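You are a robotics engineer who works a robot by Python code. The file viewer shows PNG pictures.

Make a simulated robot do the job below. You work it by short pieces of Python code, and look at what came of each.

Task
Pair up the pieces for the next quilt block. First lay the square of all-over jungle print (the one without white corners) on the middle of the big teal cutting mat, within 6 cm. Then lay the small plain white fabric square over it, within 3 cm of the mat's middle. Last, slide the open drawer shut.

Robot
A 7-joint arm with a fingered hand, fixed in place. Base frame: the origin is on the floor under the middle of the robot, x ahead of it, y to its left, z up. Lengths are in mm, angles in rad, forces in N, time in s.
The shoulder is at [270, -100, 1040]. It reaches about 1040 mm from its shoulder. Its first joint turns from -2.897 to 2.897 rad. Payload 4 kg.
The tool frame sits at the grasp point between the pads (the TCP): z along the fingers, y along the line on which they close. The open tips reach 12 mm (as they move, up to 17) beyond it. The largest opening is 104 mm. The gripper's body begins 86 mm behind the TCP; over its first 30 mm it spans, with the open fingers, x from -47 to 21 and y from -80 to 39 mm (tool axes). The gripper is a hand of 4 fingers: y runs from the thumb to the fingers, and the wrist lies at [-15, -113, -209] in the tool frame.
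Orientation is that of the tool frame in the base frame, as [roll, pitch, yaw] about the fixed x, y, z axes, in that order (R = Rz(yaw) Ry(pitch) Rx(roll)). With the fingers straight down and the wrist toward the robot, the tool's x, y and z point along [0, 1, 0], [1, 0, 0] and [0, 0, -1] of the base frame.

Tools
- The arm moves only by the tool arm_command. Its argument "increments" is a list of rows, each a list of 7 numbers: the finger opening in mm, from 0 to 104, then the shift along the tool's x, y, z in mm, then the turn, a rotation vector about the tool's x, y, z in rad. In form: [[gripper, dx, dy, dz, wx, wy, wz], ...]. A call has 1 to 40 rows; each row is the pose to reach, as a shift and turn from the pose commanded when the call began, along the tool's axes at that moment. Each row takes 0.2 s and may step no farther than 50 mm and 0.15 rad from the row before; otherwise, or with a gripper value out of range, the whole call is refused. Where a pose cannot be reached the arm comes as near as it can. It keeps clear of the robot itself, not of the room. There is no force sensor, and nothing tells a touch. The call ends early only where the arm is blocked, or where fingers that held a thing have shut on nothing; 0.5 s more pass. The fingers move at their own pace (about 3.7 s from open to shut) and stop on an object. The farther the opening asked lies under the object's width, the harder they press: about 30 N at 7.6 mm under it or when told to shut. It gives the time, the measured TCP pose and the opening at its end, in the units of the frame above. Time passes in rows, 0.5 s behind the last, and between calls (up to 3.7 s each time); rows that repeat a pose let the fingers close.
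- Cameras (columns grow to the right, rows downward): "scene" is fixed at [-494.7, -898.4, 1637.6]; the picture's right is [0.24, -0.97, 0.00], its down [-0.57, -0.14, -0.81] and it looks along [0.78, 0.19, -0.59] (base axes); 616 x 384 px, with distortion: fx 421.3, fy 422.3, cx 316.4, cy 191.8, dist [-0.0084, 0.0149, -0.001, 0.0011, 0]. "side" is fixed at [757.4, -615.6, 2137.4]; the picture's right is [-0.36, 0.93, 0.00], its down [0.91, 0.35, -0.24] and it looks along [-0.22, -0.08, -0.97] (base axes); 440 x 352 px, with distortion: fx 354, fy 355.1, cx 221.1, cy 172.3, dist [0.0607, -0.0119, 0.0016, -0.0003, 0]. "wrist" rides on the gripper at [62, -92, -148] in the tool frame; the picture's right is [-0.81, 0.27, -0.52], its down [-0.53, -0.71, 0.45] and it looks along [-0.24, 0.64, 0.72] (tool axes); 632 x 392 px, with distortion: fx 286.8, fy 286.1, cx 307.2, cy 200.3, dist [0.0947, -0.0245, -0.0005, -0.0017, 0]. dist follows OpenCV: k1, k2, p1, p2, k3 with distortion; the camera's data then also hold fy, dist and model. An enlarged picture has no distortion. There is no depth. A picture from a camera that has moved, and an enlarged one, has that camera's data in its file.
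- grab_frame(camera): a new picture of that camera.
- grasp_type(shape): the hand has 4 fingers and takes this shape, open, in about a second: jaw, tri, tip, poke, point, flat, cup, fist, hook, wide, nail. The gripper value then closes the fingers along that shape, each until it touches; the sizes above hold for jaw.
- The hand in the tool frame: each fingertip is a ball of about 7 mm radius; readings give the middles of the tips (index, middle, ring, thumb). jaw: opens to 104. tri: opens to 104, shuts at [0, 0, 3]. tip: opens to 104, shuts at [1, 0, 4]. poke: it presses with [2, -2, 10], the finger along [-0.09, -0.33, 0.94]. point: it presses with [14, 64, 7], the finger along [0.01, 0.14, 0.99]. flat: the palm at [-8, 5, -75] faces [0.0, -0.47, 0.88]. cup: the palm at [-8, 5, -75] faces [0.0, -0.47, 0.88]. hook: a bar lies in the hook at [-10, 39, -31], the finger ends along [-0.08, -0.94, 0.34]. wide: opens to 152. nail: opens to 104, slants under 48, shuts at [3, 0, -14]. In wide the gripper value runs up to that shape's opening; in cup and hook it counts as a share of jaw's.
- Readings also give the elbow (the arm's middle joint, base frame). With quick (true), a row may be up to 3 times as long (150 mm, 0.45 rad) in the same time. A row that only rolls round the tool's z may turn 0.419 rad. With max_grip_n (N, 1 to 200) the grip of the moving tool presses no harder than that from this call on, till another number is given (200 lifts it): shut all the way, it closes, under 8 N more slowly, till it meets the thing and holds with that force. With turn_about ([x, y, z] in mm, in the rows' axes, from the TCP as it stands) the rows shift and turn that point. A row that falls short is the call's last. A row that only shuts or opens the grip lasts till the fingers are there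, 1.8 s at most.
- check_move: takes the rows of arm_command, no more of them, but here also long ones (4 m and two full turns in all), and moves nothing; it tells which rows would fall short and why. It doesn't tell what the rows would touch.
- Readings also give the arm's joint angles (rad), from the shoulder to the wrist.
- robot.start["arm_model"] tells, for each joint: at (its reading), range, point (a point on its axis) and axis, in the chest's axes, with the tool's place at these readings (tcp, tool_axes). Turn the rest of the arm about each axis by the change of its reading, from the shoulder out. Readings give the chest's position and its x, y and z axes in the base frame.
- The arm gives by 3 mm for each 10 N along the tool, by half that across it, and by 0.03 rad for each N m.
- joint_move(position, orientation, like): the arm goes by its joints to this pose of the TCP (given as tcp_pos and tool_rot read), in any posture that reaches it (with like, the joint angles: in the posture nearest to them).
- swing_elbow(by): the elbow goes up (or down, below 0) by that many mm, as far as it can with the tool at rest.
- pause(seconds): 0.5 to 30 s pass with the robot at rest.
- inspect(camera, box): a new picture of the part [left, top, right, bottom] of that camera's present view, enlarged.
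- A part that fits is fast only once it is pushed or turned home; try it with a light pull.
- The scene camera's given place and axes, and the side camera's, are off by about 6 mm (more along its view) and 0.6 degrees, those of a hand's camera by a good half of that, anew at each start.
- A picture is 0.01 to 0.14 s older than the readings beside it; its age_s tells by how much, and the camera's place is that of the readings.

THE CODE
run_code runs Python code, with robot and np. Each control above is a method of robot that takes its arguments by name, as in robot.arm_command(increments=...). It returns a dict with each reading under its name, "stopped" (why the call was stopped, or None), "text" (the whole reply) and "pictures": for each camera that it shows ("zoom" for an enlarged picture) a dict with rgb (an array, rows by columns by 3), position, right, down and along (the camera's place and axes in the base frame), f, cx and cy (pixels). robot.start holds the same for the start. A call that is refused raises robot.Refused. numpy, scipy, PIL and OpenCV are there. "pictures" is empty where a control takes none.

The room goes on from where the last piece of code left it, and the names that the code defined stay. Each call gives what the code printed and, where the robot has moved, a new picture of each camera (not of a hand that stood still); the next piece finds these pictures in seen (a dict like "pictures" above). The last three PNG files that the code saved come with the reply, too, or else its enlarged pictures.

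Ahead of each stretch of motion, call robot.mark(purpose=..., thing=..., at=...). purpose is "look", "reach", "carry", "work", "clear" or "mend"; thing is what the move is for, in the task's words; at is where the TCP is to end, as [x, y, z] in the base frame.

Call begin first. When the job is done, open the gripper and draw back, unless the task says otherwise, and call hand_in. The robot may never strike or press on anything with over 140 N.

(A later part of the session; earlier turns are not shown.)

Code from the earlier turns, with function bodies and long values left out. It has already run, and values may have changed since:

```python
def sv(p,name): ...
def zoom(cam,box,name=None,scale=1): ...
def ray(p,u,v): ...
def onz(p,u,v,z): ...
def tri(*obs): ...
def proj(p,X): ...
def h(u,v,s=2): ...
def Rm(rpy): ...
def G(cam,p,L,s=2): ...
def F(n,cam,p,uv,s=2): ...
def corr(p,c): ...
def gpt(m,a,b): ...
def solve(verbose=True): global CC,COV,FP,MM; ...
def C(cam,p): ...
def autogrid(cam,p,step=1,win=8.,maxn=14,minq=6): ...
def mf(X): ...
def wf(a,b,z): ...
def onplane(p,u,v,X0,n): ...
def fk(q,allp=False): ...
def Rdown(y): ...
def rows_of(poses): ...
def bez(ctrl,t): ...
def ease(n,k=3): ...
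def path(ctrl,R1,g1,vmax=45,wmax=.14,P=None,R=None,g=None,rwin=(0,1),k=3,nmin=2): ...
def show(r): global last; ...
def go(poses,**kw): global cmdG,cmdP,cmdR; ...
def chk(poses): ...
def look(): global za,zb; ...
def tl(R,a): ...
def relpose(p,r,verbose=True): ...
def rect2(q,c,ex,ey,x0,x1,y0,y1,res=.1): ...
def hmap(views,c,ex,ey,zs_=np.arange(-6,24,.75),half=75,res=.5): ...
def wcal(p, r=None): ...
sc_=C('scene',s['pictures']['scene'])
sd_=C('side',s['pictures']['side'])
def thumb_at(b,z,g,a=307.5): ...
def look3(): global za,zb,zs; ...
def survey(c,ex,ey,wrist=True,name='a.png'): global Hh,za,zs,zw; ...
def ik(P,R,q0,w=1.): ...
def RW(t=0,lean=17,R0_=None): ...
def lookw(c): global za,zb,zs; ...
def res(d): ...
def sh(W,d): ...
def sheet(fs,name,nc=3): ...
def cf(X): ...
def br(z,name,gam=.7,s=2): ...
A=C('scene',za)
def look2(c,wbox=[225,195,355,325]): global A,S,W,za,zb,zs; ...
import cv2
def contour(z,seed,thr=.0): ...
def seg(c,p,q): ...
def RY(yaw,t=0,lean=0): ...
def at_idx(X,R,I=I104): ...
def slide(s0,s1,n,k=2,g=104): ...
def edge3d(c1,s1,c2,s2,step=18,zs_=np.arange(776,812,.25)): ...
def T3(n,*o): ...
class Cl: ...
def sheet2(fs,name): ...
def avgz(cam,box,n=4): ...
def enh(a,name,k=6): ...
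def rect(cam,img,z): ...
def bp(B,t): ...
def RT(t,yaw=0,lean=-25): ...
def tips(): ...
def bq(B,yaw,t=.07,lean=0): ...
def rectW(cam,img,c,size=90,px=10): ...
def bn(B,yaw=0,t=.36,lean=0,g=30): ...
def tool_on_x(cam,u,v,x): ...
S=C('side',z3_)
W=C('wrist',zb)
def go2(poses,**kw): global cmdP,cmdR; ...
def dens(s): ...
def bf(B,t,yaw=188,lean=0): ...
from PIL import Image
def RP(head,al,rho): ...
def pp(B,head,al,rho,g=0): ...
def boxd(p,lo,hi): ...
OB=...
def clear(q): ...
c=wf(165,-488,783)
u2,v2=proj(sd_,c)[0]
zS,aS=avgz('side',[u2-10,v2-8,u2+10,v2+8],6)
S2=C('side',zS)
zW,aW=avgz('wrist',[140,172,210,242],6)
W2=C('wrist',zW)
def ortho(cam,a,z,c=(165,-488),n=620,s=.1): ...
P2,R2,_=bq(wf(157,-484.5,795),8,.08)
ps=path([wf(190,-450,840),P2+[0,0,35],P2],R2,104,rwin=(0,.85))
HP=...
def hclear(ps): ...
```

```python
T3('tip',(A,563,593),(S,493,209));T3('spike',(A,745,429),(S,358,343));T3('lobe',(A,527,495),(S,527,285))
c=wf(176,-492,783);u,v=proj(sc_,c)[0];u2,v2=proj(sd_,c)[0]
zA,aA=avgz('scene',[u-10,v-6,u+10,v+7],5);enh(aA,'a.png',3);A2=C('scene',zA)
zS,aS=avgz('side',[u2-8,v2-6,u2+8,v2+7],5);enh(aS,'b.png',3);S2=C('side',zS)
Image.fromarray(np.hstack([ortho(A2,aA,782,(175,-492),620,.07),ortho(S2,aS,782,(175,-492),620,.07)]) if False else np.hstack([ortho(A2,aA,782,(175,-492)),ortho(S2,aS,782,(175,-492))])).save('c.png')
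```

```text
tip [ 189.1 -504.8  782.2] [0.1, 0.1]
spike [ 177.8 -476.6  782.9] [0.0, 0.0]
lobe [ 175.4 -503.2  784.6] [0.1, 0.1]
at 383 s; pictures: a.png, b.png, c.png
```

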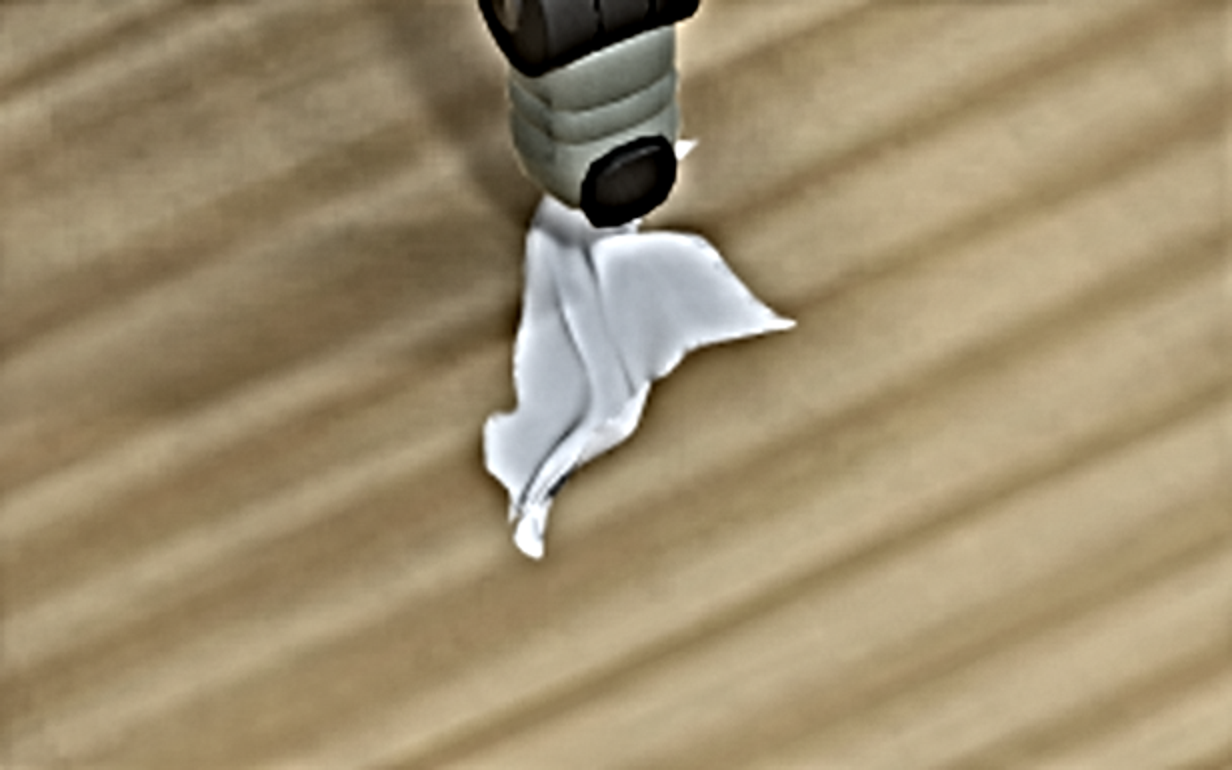

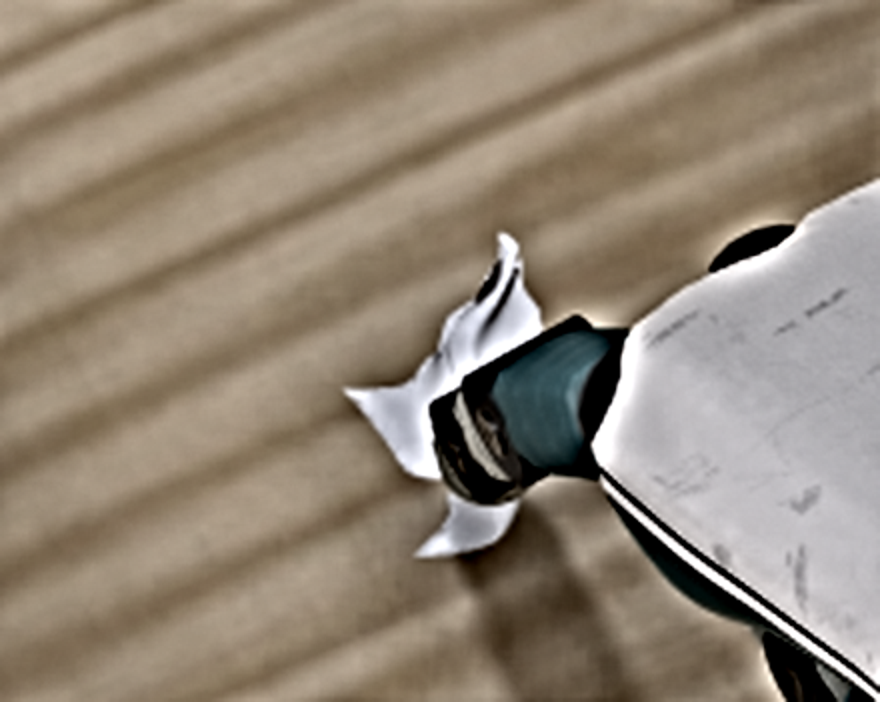

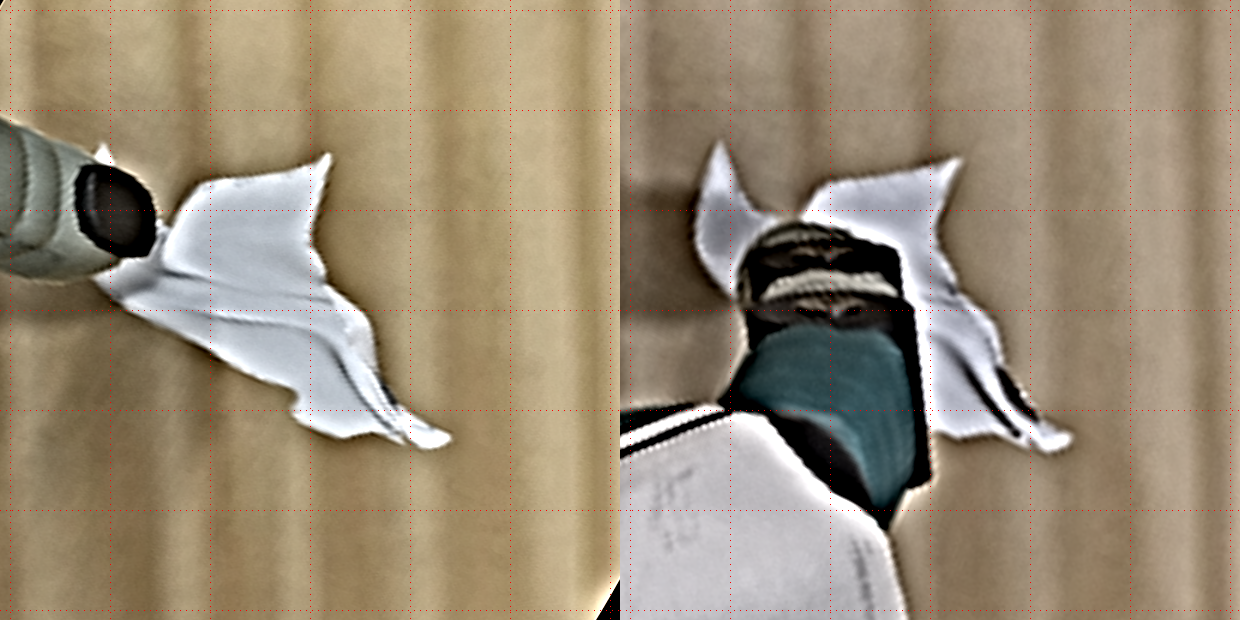

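```python
ps=[bq(wf(157,-484.5,795+6*np.sin(np.pi*s)),8-118*s,.08) for s in ease(18,3)]
ps+=[bq(wf(157,-484.5,z_),-110,.08) for z_ in (790,785.5)]
ps+=[bq(wf(157+60*s,-484.5-20*s+12*s*s,785),-110+25*s,.08) for s in ease(8,2)]
print(hclear(ps));chk(ps)
q=np.array(last['joint angles'])
for P,R,g in ps[::3]+ps[-1:]:
    q,e=ik(P,R,q);print(q.round(2),round(e,1),clear(q))
```

```text
{'table': 35, 'fwall': 33, 'panel': 40, 'lwall': 42, 'rwall': 155, 'floor': 3}
28 every row is in reach
fingertips at the last pose, as now bent (base frame): [[139.0, -597.0, 786.0], [189.0, -627.0, 840.0], [202.0, -616.0, 849.0], [228.0, -673.0, 797.0]]
[-0.81 -0.76 -2.24  2.5   1.11 -0.96 -0.64] 0.0 {'table': 169, 'fwall': 73, 'panel': 64, 'lwall': 77, 'rwall': 331, 'floor': 133, 'cart': 156}
[-0.91 -0.79 -2.23  2.4   1.39 -1.08 -0.5 ] 0.0 {'table': 134, 'fwall': 97, 'panel': 92, 'lwall': 78, 'rwall': 334, 'floor': 136, 'cart': 185}
[-1.   -0.84 -2.23  2.23  1.68 -1.21 -0.35] 0.0 {'table': 92, 'fwall': 130, 'panel': 129, 'lwall': 86, 'rwall': 324, 'floor': 138, 'cart': 234}
[-1.04 -0.9  -2.25  2.05  1.92 -1.31 -0.19] 0.0 {'table': 64, 'fwall': 159, 'panel': 159, 'lwall': 105, 'rwall': 298, 'floor': 139, 'cart': 279}
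[-1.05 -0.96 -2.28  1.87  2.12 -1.39 -0.03] 0.0 {'table': 45, 'fwall': 176, 'panel': 177, 'lwall': 133, 'rwall': 261, 'floor': 137, 'cart': 319}
[-1.04 -1.   -2.31  1.72  2.29 -1.43  0.14] 0.0 {'table': 40, 'fwall': 178, 'panel': 180, 'lwall': 167, 'rwall': 222, 'floor': 134, 'cart': 320}
[-1.03 -1.02 -2.33  1.69  2.33 -1.43  0.2 ] 0.0 {'table': 39, 'fwall': 174, 'panel': 176, 'lwall': 175, 'rwall': 209, 'floor': 128, 'cart': 317}
[-1.03 -1.03 -2.33  1.69  2.29 -1.43  0.14] 0.0 {'table': 37, 'fwall': 170, 'panel': 173, 'lwall': 176, 'rwall': 204, 'floor': 123, 'cart': 315}
[-1.03 -1.02 -2.33  1.71  2.18 -1.42 -0.01] 0.0 {'table': 41, 'fwall': 166, 'panel': 169, 'lwall': 181, 'rwall': 199, 'floor': 123, 'cart': 315}
[-1.02 -1.02 -2.33  1.72  2.1  -1.41 -0.12] 0.0 {'table': 43, 'fwall': 164, 'panel': 167, 'lwall': 186, 'rwall': 194, 'floor': 123, 'cart': 315}
[-1.02 -1.02 -2.33  1.72  2.1  -1.41 -0.12] 0.0 {'table': 43, 'fwall': 164, 'panel': 167, 'lwall': 186, 'rwall': 194, 'floor': 123, 'cart': 315}
at 385 s; pictures: scene, wrist, side
```

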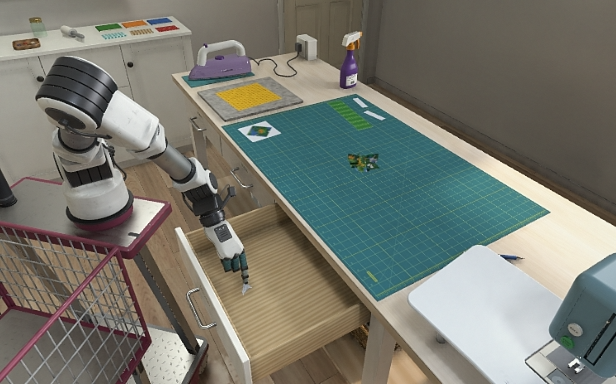

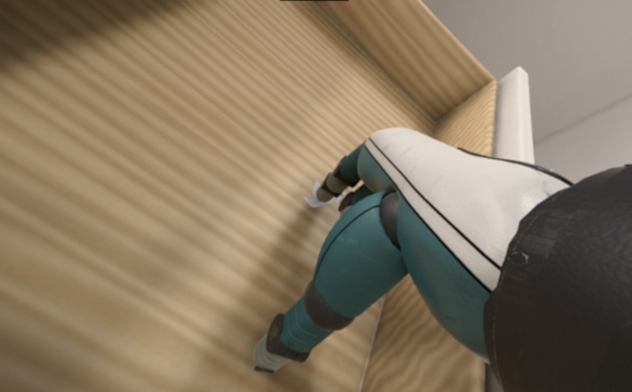

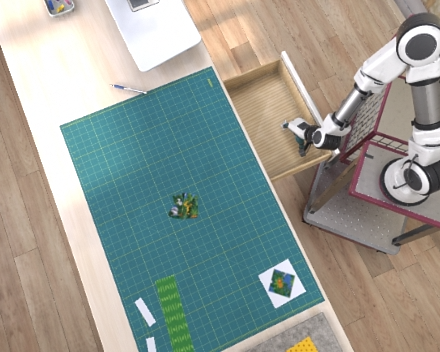

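```python
ps=[bq(wf(157,-484.5,795+6*np.sin(np.pi*s)),8-113*s,.08) for s in ease(18,3)]
ps+=[bq(wf(157,-484.5,z_),-105,.08) for z_ in (790,785.5)]
ps+=[bq(wf(157+40*s,-484.5-18*s+7*s*s,785),-105+20*s,.08) for s in ease(6,2)]
robot.mark(purpose='mend',thing='small plain white fabric square',at=[float(x) for x in ps[-1][0]])
r=go2(ps,max_grip_n=1)
look2(wf(208,-495,783),[260,140,380,260])
```

```text
time_s: 391.9
tcp_pos: [194.6, -617.4, 795.6]
tool_rot: [-3.073, -0.014, -2.287]
finger_gap: 90.6
shape: tip
fingertips: [[-0.2, 54.3, 2.6], [-9.2, -4.3, -46.4], [-24.7, -6.5, -55.6], [0.6, -58.6, 0.9]]
joint angles: [-0.951, -1.065, -2.196, 1.778, 2.023, -1.503, -0.01]
elbow: [76.8, -431.0, 1223.8]
joints allow a turn about the tool's z of: [3.665, -6.109]
chest position: [270.3, -2.0, 1038.7]
chest axes: [[1.0, 0.0, -0.001], [0.0, 1.0, 0.0018], [0.001, -0.0018, 1.0]]
stopped None cmd [ 196.6 -616.5  792.1] err [-2.  -0.9  3.5] rot err [-0.012  0.015  0.014]
tips world [[153.9, -581.9, 789.3], [201.9, -610.7, 842.1], [213.3, -599.9, 851.2], [238.4, -656.2, 798.7]]
[array([ 197.5, -493.2,  789.3]), array([ 183.8, -439. ,  842.1]), array([ 168.1, -438.6,  851.2]), array([ 190.1, -381. ,  798.7])]
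at 394 s; pictures: scene, wrist, side, a.png, b.png, c.png
```

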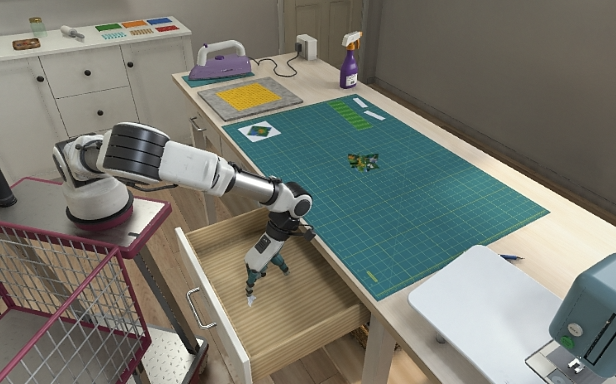

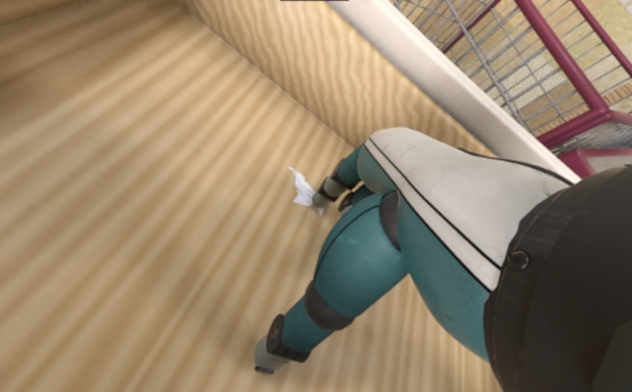

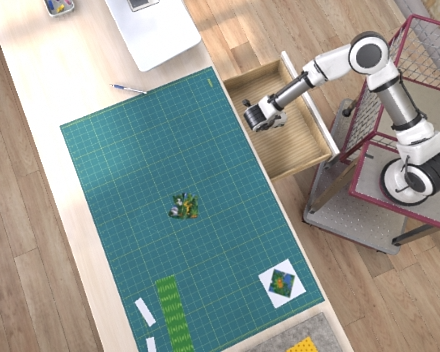

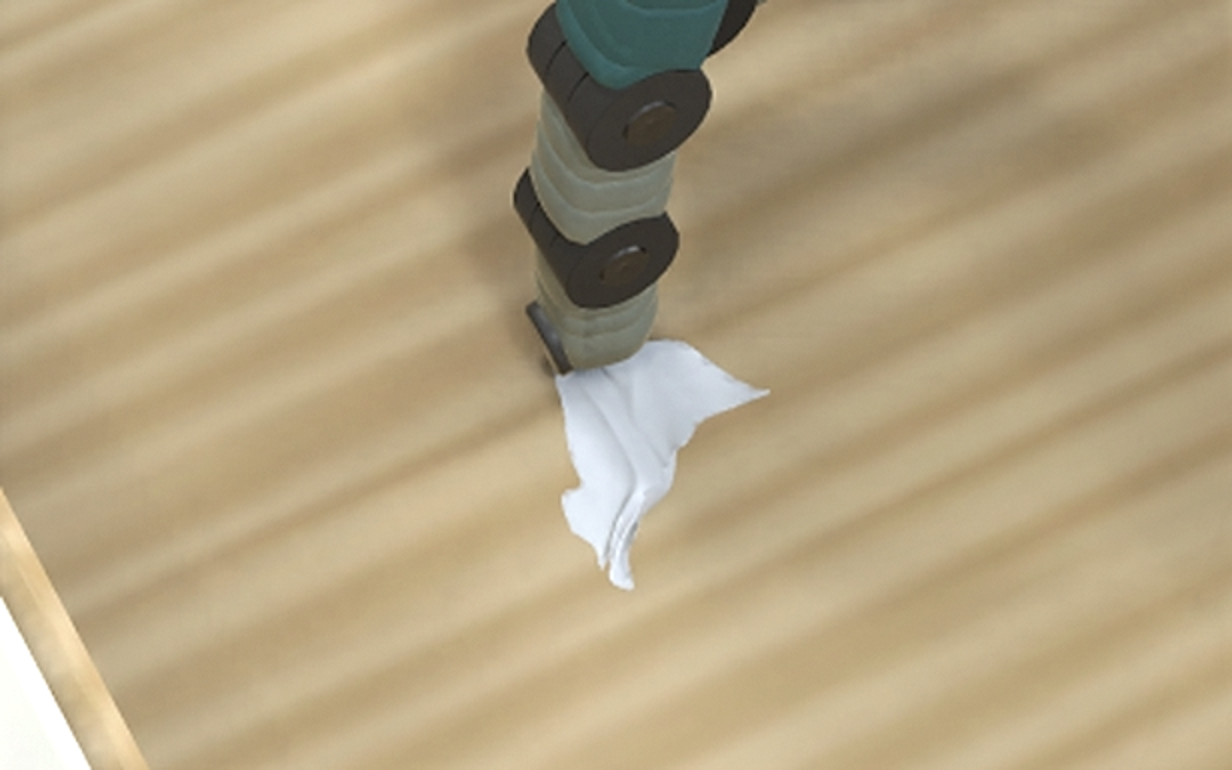

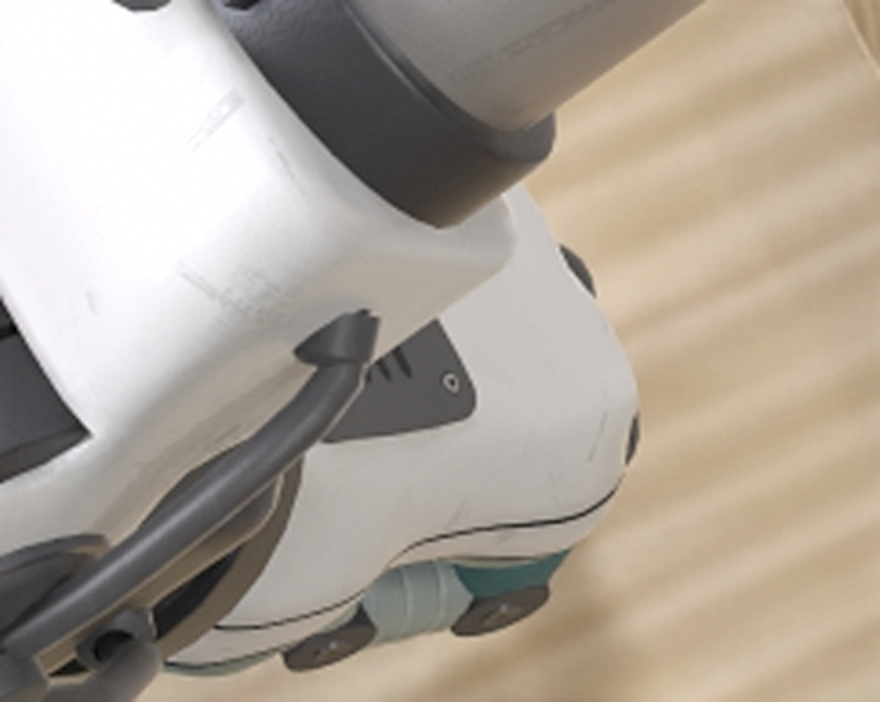

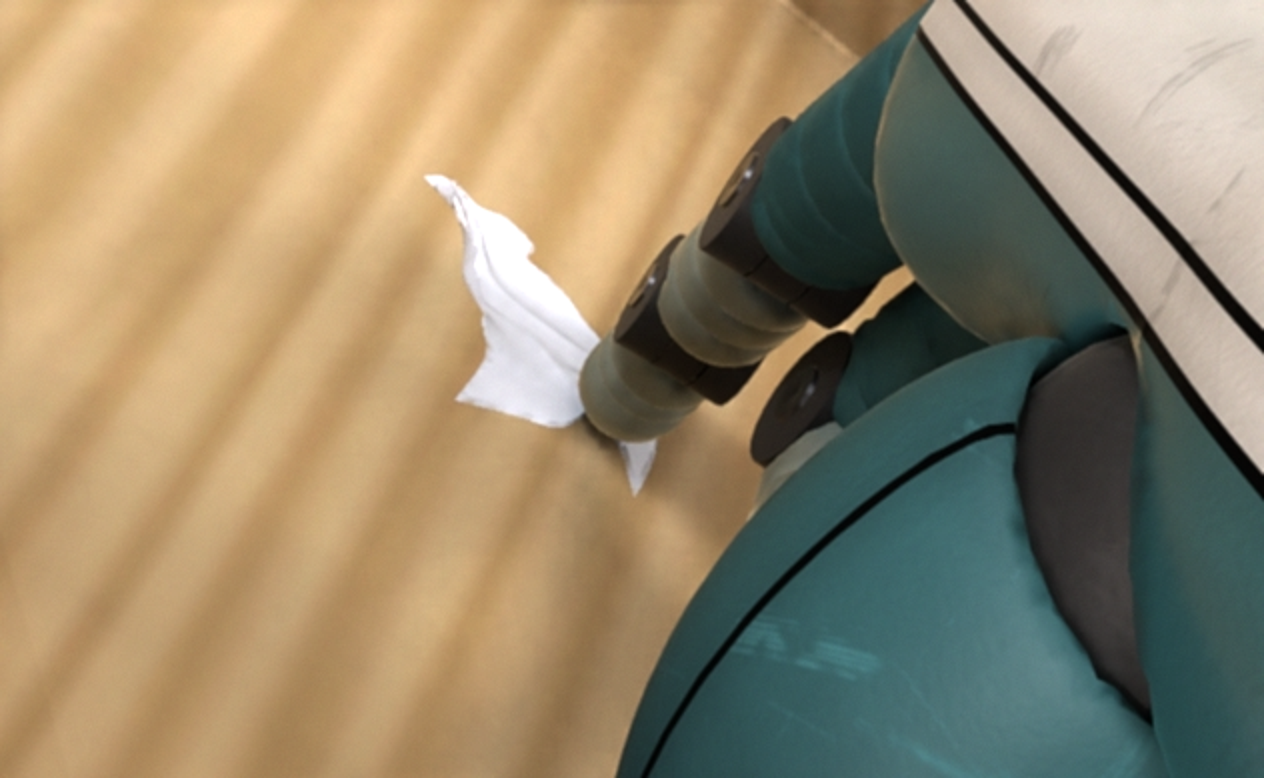

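```python
ps=[bq(wf(197+165*s,-495.5+10*s,785),-85+7*s,.07,-6*s) for s in ease(9,2)]
print(hclear(ps))
robot.mark(purpose='mend',thing='small plain white fabric square',at=[float(x) for x in ps[-1][0]])
r=go2(ps,max_grip_n=1)
look2(wf(380,-487,783),[270,150,360,240])
```

```text
{'table': 31, 'fwall': 64, 'panel': 74, 'lwall': 163, 'rwall': 38, 'floor': 3}
time_s: 397.3
tcp_pos: [92.0, -734.2, 795.2]
tool_rot: [-3.077, -0.12, -2.171]
finger_gap: 89.5
shape: tip
fingertips: [[0.9, 49.5, 4.5], [-9.2, -4.3, -46.4], [-24.7, -6.5, -55.6], [0.6, -58.6, 0.9]]
joint angles: [-0.972, -1.145, -2.288, 1.424, 1.841, -1.497, -0.344]
elbow: [68.5, -445.5, 1187.7]
joints allow a turn about the tool's z of: [3.84, -5.411]
chest position: [270.3, -2.4, 1038.7]
chest axes: [[1.0, 0.0, -0.001], [0.0, 1.0, 0.0022], [0.001, -0.0022, 1.0]]
stopped None cmd [  90.9 -734.1  791.5] err [ 1.1 -0.1  3.7] rot err [-0.007  0.016  0.013]
tips world [[50.5, -708.0, 787.7], [101.4, -722.8, 840.3], [112.0, -710.1, 847.7], [140.2, -767.5, 798.1]]
[array([ 359.8, -476.8,  787.7]), array([ 334.2, -430.3,  840.3]), array([ 317.7, -431.9,  847.7]), array([ 338.2, -371.3,  798.1])]
at 400 s; pictures: scene, wrist, side, a.png, b.png, c.png
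```

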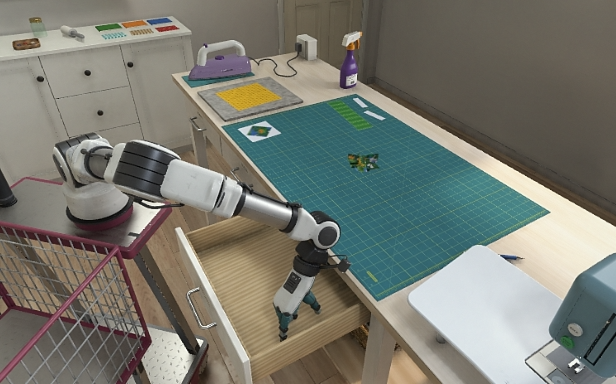

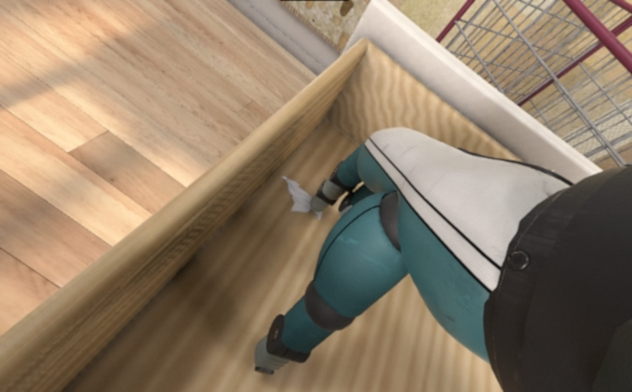

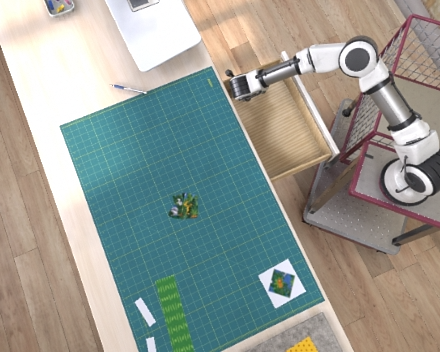

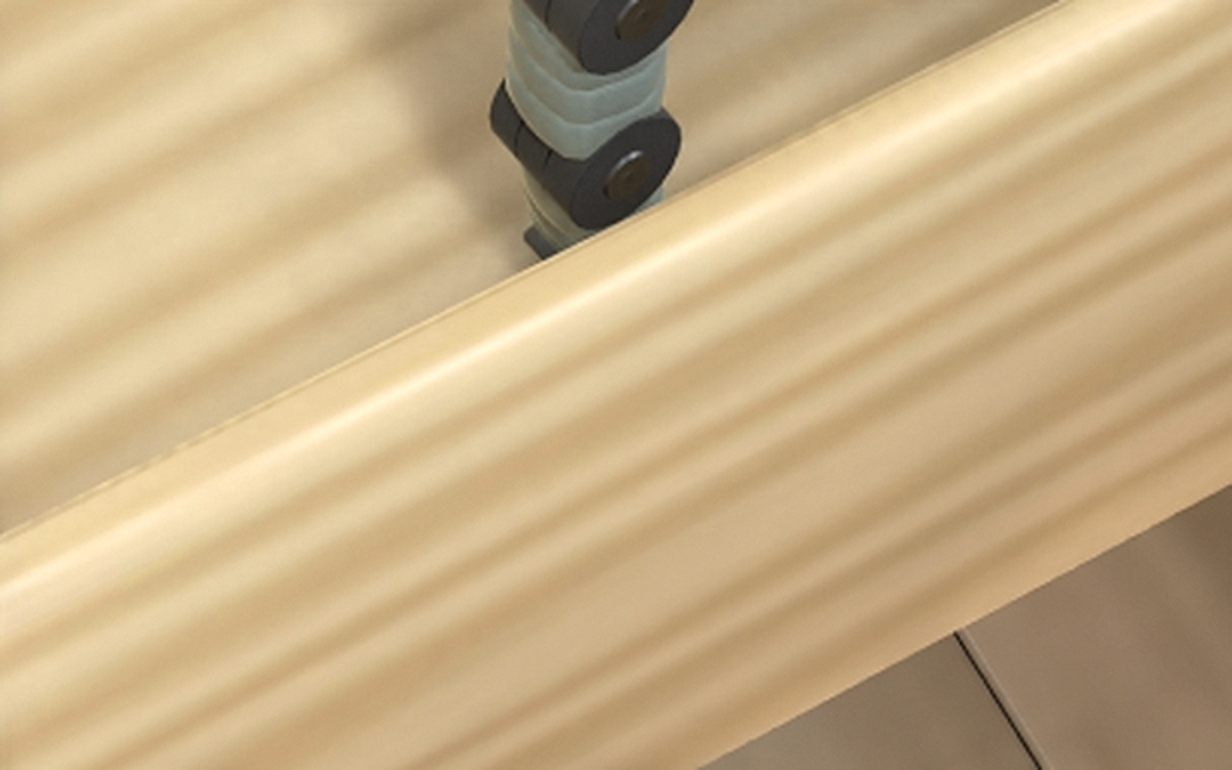

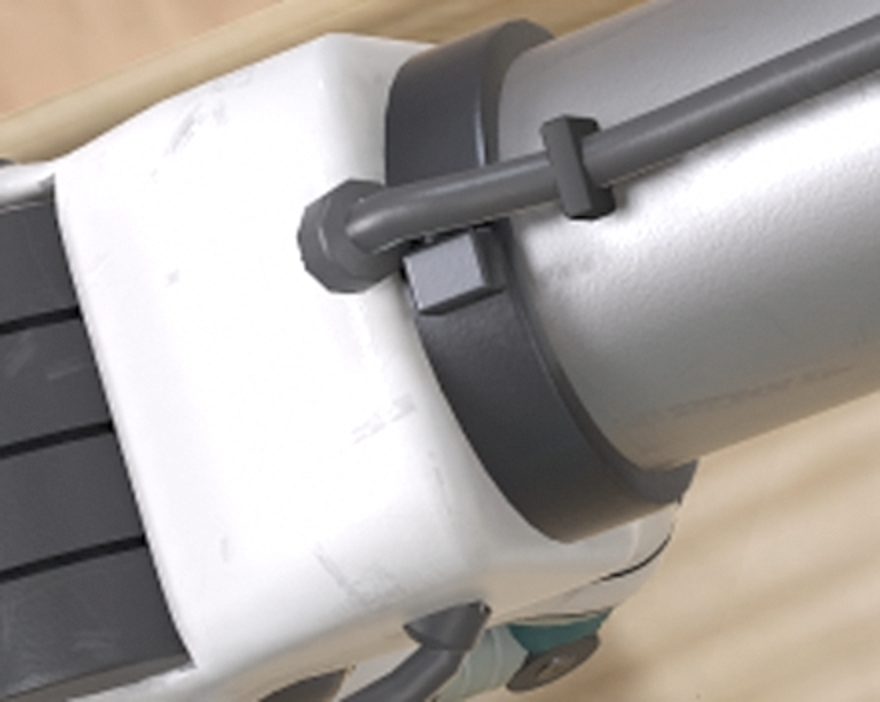

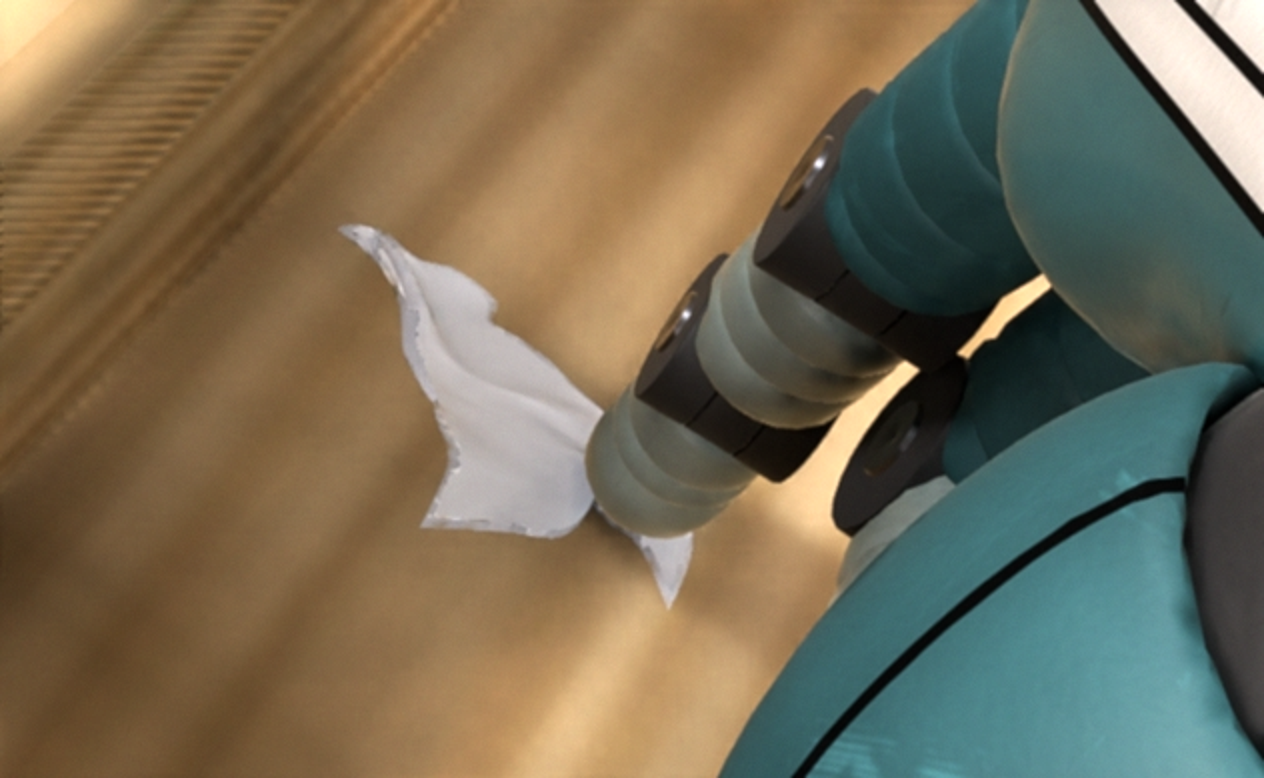

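```python
for p in [(340,229),(421,526),(668,608),(300,165),(100,380)]: print(p,mf(onz(W,*h(*p),782)))
ps=[bq(wf(362+22*s,-485.5+1*s,785),-78,.07,-6-2*s) for s in ease(5,2)]
robot.mark(purpose='mend',thing='small plain white fabric square',at=[float(x) for x in ps[-1][0]])
r=go2(ps,max_grip_n=1)
def lw(box=[280,165,345,230],name='c.png',n=3):
    global zW,aW,W
    zW,aW=avgz('wrist',box,n);W=C('wrist',zW);br(dict(rgb=aW),name,1.0)
lw()
```

```text
(340, 229) [ 397.1 -482.2  782. ]
(421, 526) [ 374.6 -461.6  782. ]
(668, 608) [ 352.5 -471.   782. ]
(300, 165) [ 403.9 -485.2  782. ]
(100, 380) [ 403.7 -453.4  782. ]
time_s: 402.1
tcp_pos: [74.2, -749.8, 797.2]
tool_rot: [-3.073, -0.149, -2.173]
finger_gap: 90.5
shape: tip
fingertips: [[0.1, 49.2, 4.0], [-9.2, -4.3, -46.4], [-24.7, -6.5, -55.6], [0.6, -58.6, 0.9]]
joint angles: [-0.949, -1.189, -2.241, 1.367, 1.77, -1.524, -0.358]
elbow: [59.5, -444.2, 1174.7]
joints allow a turn about the tool's z of: [3.84, -5.411]
chest position: [270.3, -2.4, 1038.7]
chest axes: [[1.0, 0.0, -0.001], [0.0, 1.0, 0.0022], [0.001, -0.0022, 1.0]]
stopped None cmd [  76.1 -750.3  791.4] err [-1.9  0.5  5.8] rot err [-0.004  0.011  0.013]
tips world [[33.3, -723.1, 789.9], [84.2, -737.2, 841.9], [94.9, -724.3, 848.8], [122.4, -783.1, 800.4]]
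[array([ 382.7, -478.1,  789.9]), array([ 356.5, -432.2,  841.9]), array([ 339.8, -433.8,  848.8]), array([ 361.8, -372.8,  800.4])]
at 404 s; pictures: scene, wrist, side, c.png
```

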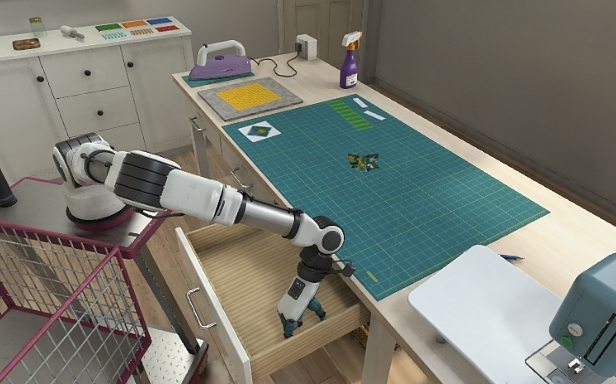

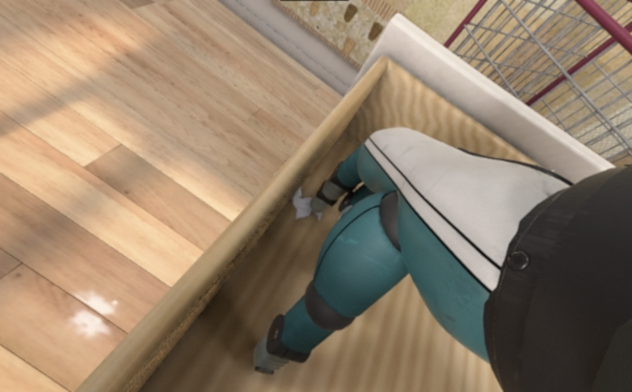

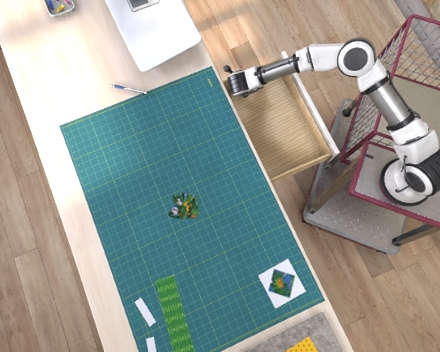

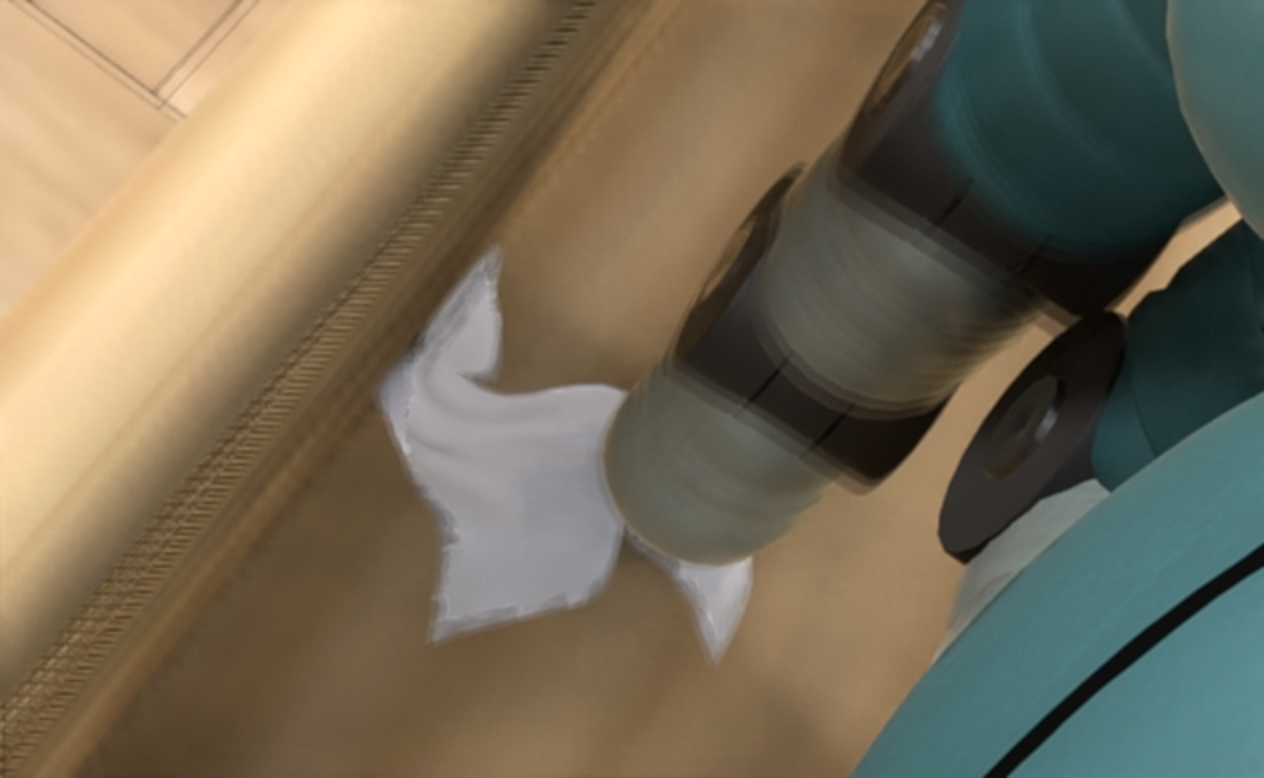

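```python
ps=[bq(wf(384-66*s,-484.5+2*s,785.5),-78-4*s,.07,-8+8*s) for s in ease(5,2)]
ps+=[bq(wf(318,-482.5,791),-82,.07,0),bq(wf(316,-482.5,799),-82,.07,0)]
robot.mark(purpose='mend',thing='small plain white fabric square',at=[float(x) for x in ps[-1][0]])
r=go2(ps,max_grip_n=1)
robot.pause(seconds=1.)
lw([280,165,345,230],n=2)
c=wf(330,-478,783);u,v=proj(sc_,c)[0]
zA,aA=avgz('scene',[u-14,v-9,u+14,v+9],3);enh(aA,'a.png',3);A=C('scene',zA)
Image.fromarray(np.hstack([ortho(A,aA,782,(330,-478)),ortho(W,aW,782,(330,-478))])).save('b.png')
```

```text
time_s: 406.4
tcp_pos: [121.6, -708.0, 807.8]
tool_rot: [-3.068, -0.014, -2.228]
finger_gap: 96.8
shape: tip
fingertips: [[0.3, 58.1, 2.7], [-9.2, -4.3, -46.4], [-24.7, -6.5, -55.6], [0.6, -58.6, 0.9]]
joint angles: [-0.937, -1.168, -2.173, 1.443, 1.904, -1.618, -0.316]
elbow: [59.2, -438.2, 1182.2]
joints allow a turn about the tool's z of: [3.84, -5.585]
chest position: [270.3, -2.7, 1038.6]
chest axes: [[1.0, 0.0, -0.001], [0.0, 1.0, 0.0025], [0.001, -0.0025, 1.0]]
stopped None cmd [ 123.2 -707.3  805.5] err [-1.6 -0.7  2.3] rot err [0.004 0.015 0.007]
tips world [[75.6, -673.0, 800.8], [128.3, -700.7, 854.3], [139.1, -689.3, 863.4], [167.6, -744.2, 811.2]]
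[array([ 317.3, -483.8,  800.8]), array([ 299.5, -427. ,  854.3]), array([ 283.8, -427.5,  863.4]), array([ 302.3, -368.5,  811.2])]
at 411 s; pictures: scene, wrist, side, c.png, a.png, b.png
```

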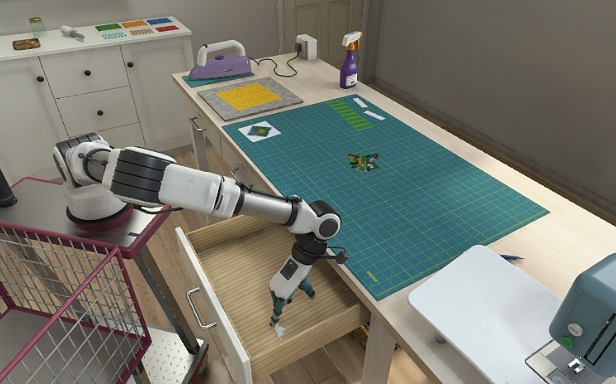

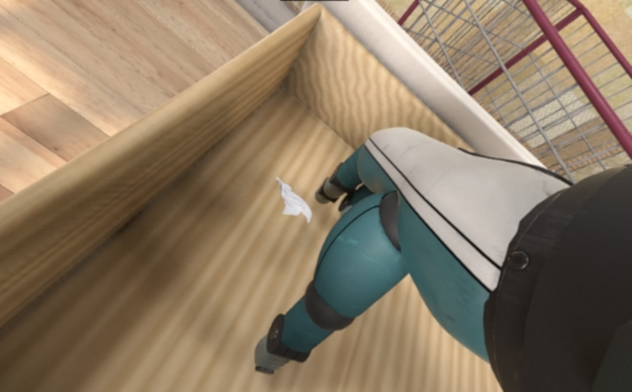

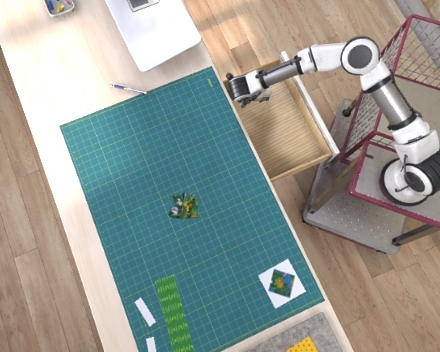

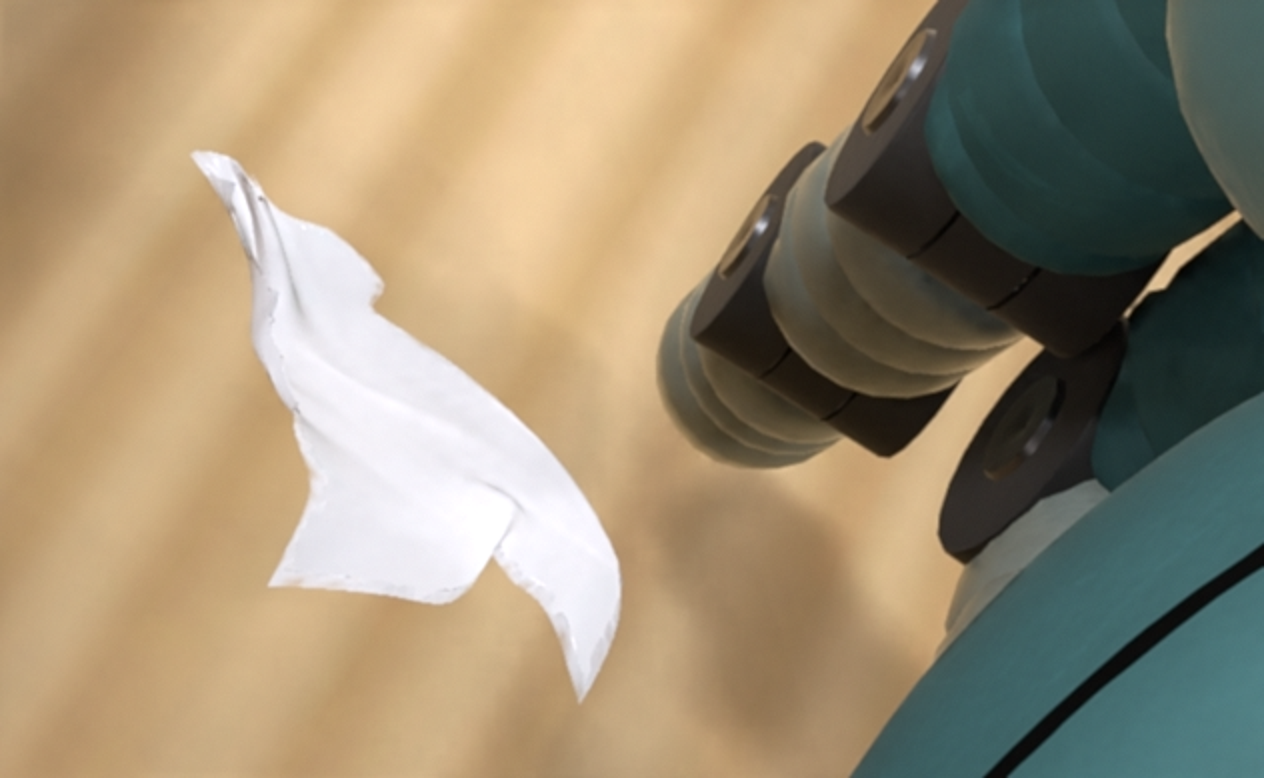

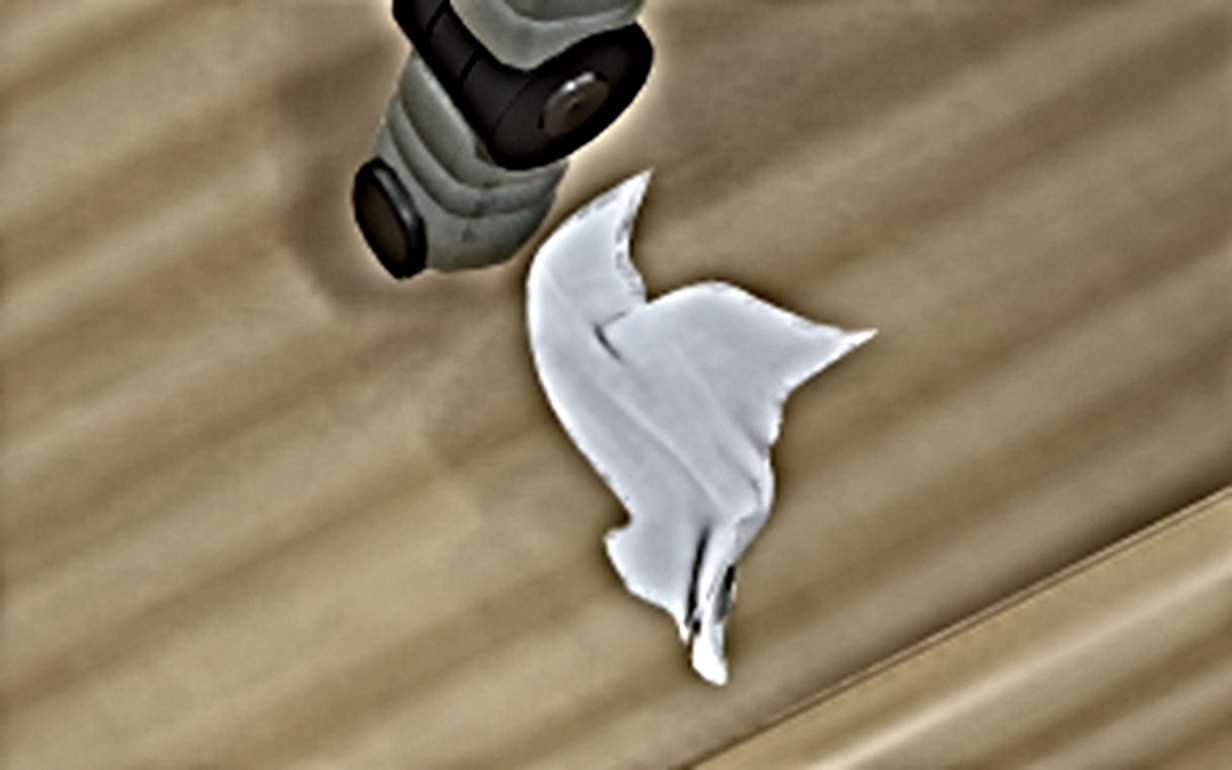

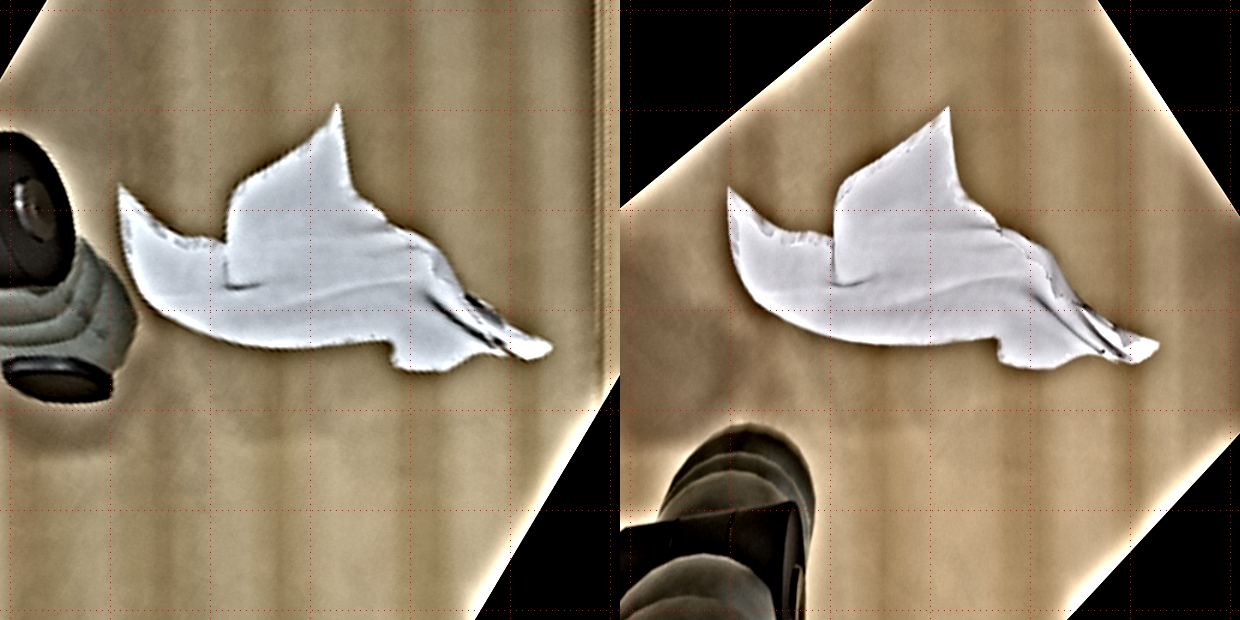

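```python
ps=[bq(wf(316,-477,794),-76,.07),bq(wf(316,-475.5,789),-72,.07),bq(wf(315.5,-475,785.5),-72,.07)]
ps+=[bq(wf(a_,-475,785.5),-72,.07) for a_ in (298,190,85,62,62)]
print(hclear(ps))
robot.mark(purpose='mend',thing='small plain white fabric square',at=[float(x) for x in ps[-1][0]])
r=go2(ps,max_grip_n=1,quick=True)
look2(wf(78,-478,783),[270,150,360,240])
```

```text
{'table': 16, 'fwall': 82, 'panel': 92, 'lwall': 17, 'rwall': 75, 'floor': 4}
time_s: 413.4
tcp_pos: [312.0, -529.6, 793.8]
tool_rot: [-3.077, -0.02, -2.052]
finger_gap: 96.5
shape: tip
fingertips: [[-0.2, 57.9, 2.7], [-9.2, -4.3, -46.4], [-24.7, -6.5, -55.6], [0.6, -58.6, 0.9]]
joint angles: [-1.066, -1.061, -2.073, 2.073, 1.979, -1.491, 0.211]
elbow: [119.7, -446.9, 1231.4]
joints allow a turn about the tool's z of: [3.665, -6.283]
chest position: [270.5, -2.3, 1038.6]
chest axes: [[1.0, 0.0002, -0.0011], [-0.0002, 1.0, 0.0022], [0.0011, -0.0022, 1.0]]
stopped None cmd [ 313.9 -525.1  792. ] err [-1.9 -4.5  1.8] rot err [-0.005  0.02   0.006]
tips world [[261.0, -502.9, 787.4], [317.8, -521.2, 840.2], [326.5, -508.1, 849.2], [363.6, -557.2, 796.7]]
[array([  65.9, -473.8,  787.4]), array([  38.5, -420.7,  840.2]), array([  23.1, -423.9,  849.2]), array([  31.4, -362.9,  796.7])]
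at 414 s; pictures: scene, wrist, side, a.png, b.png, c.png
```

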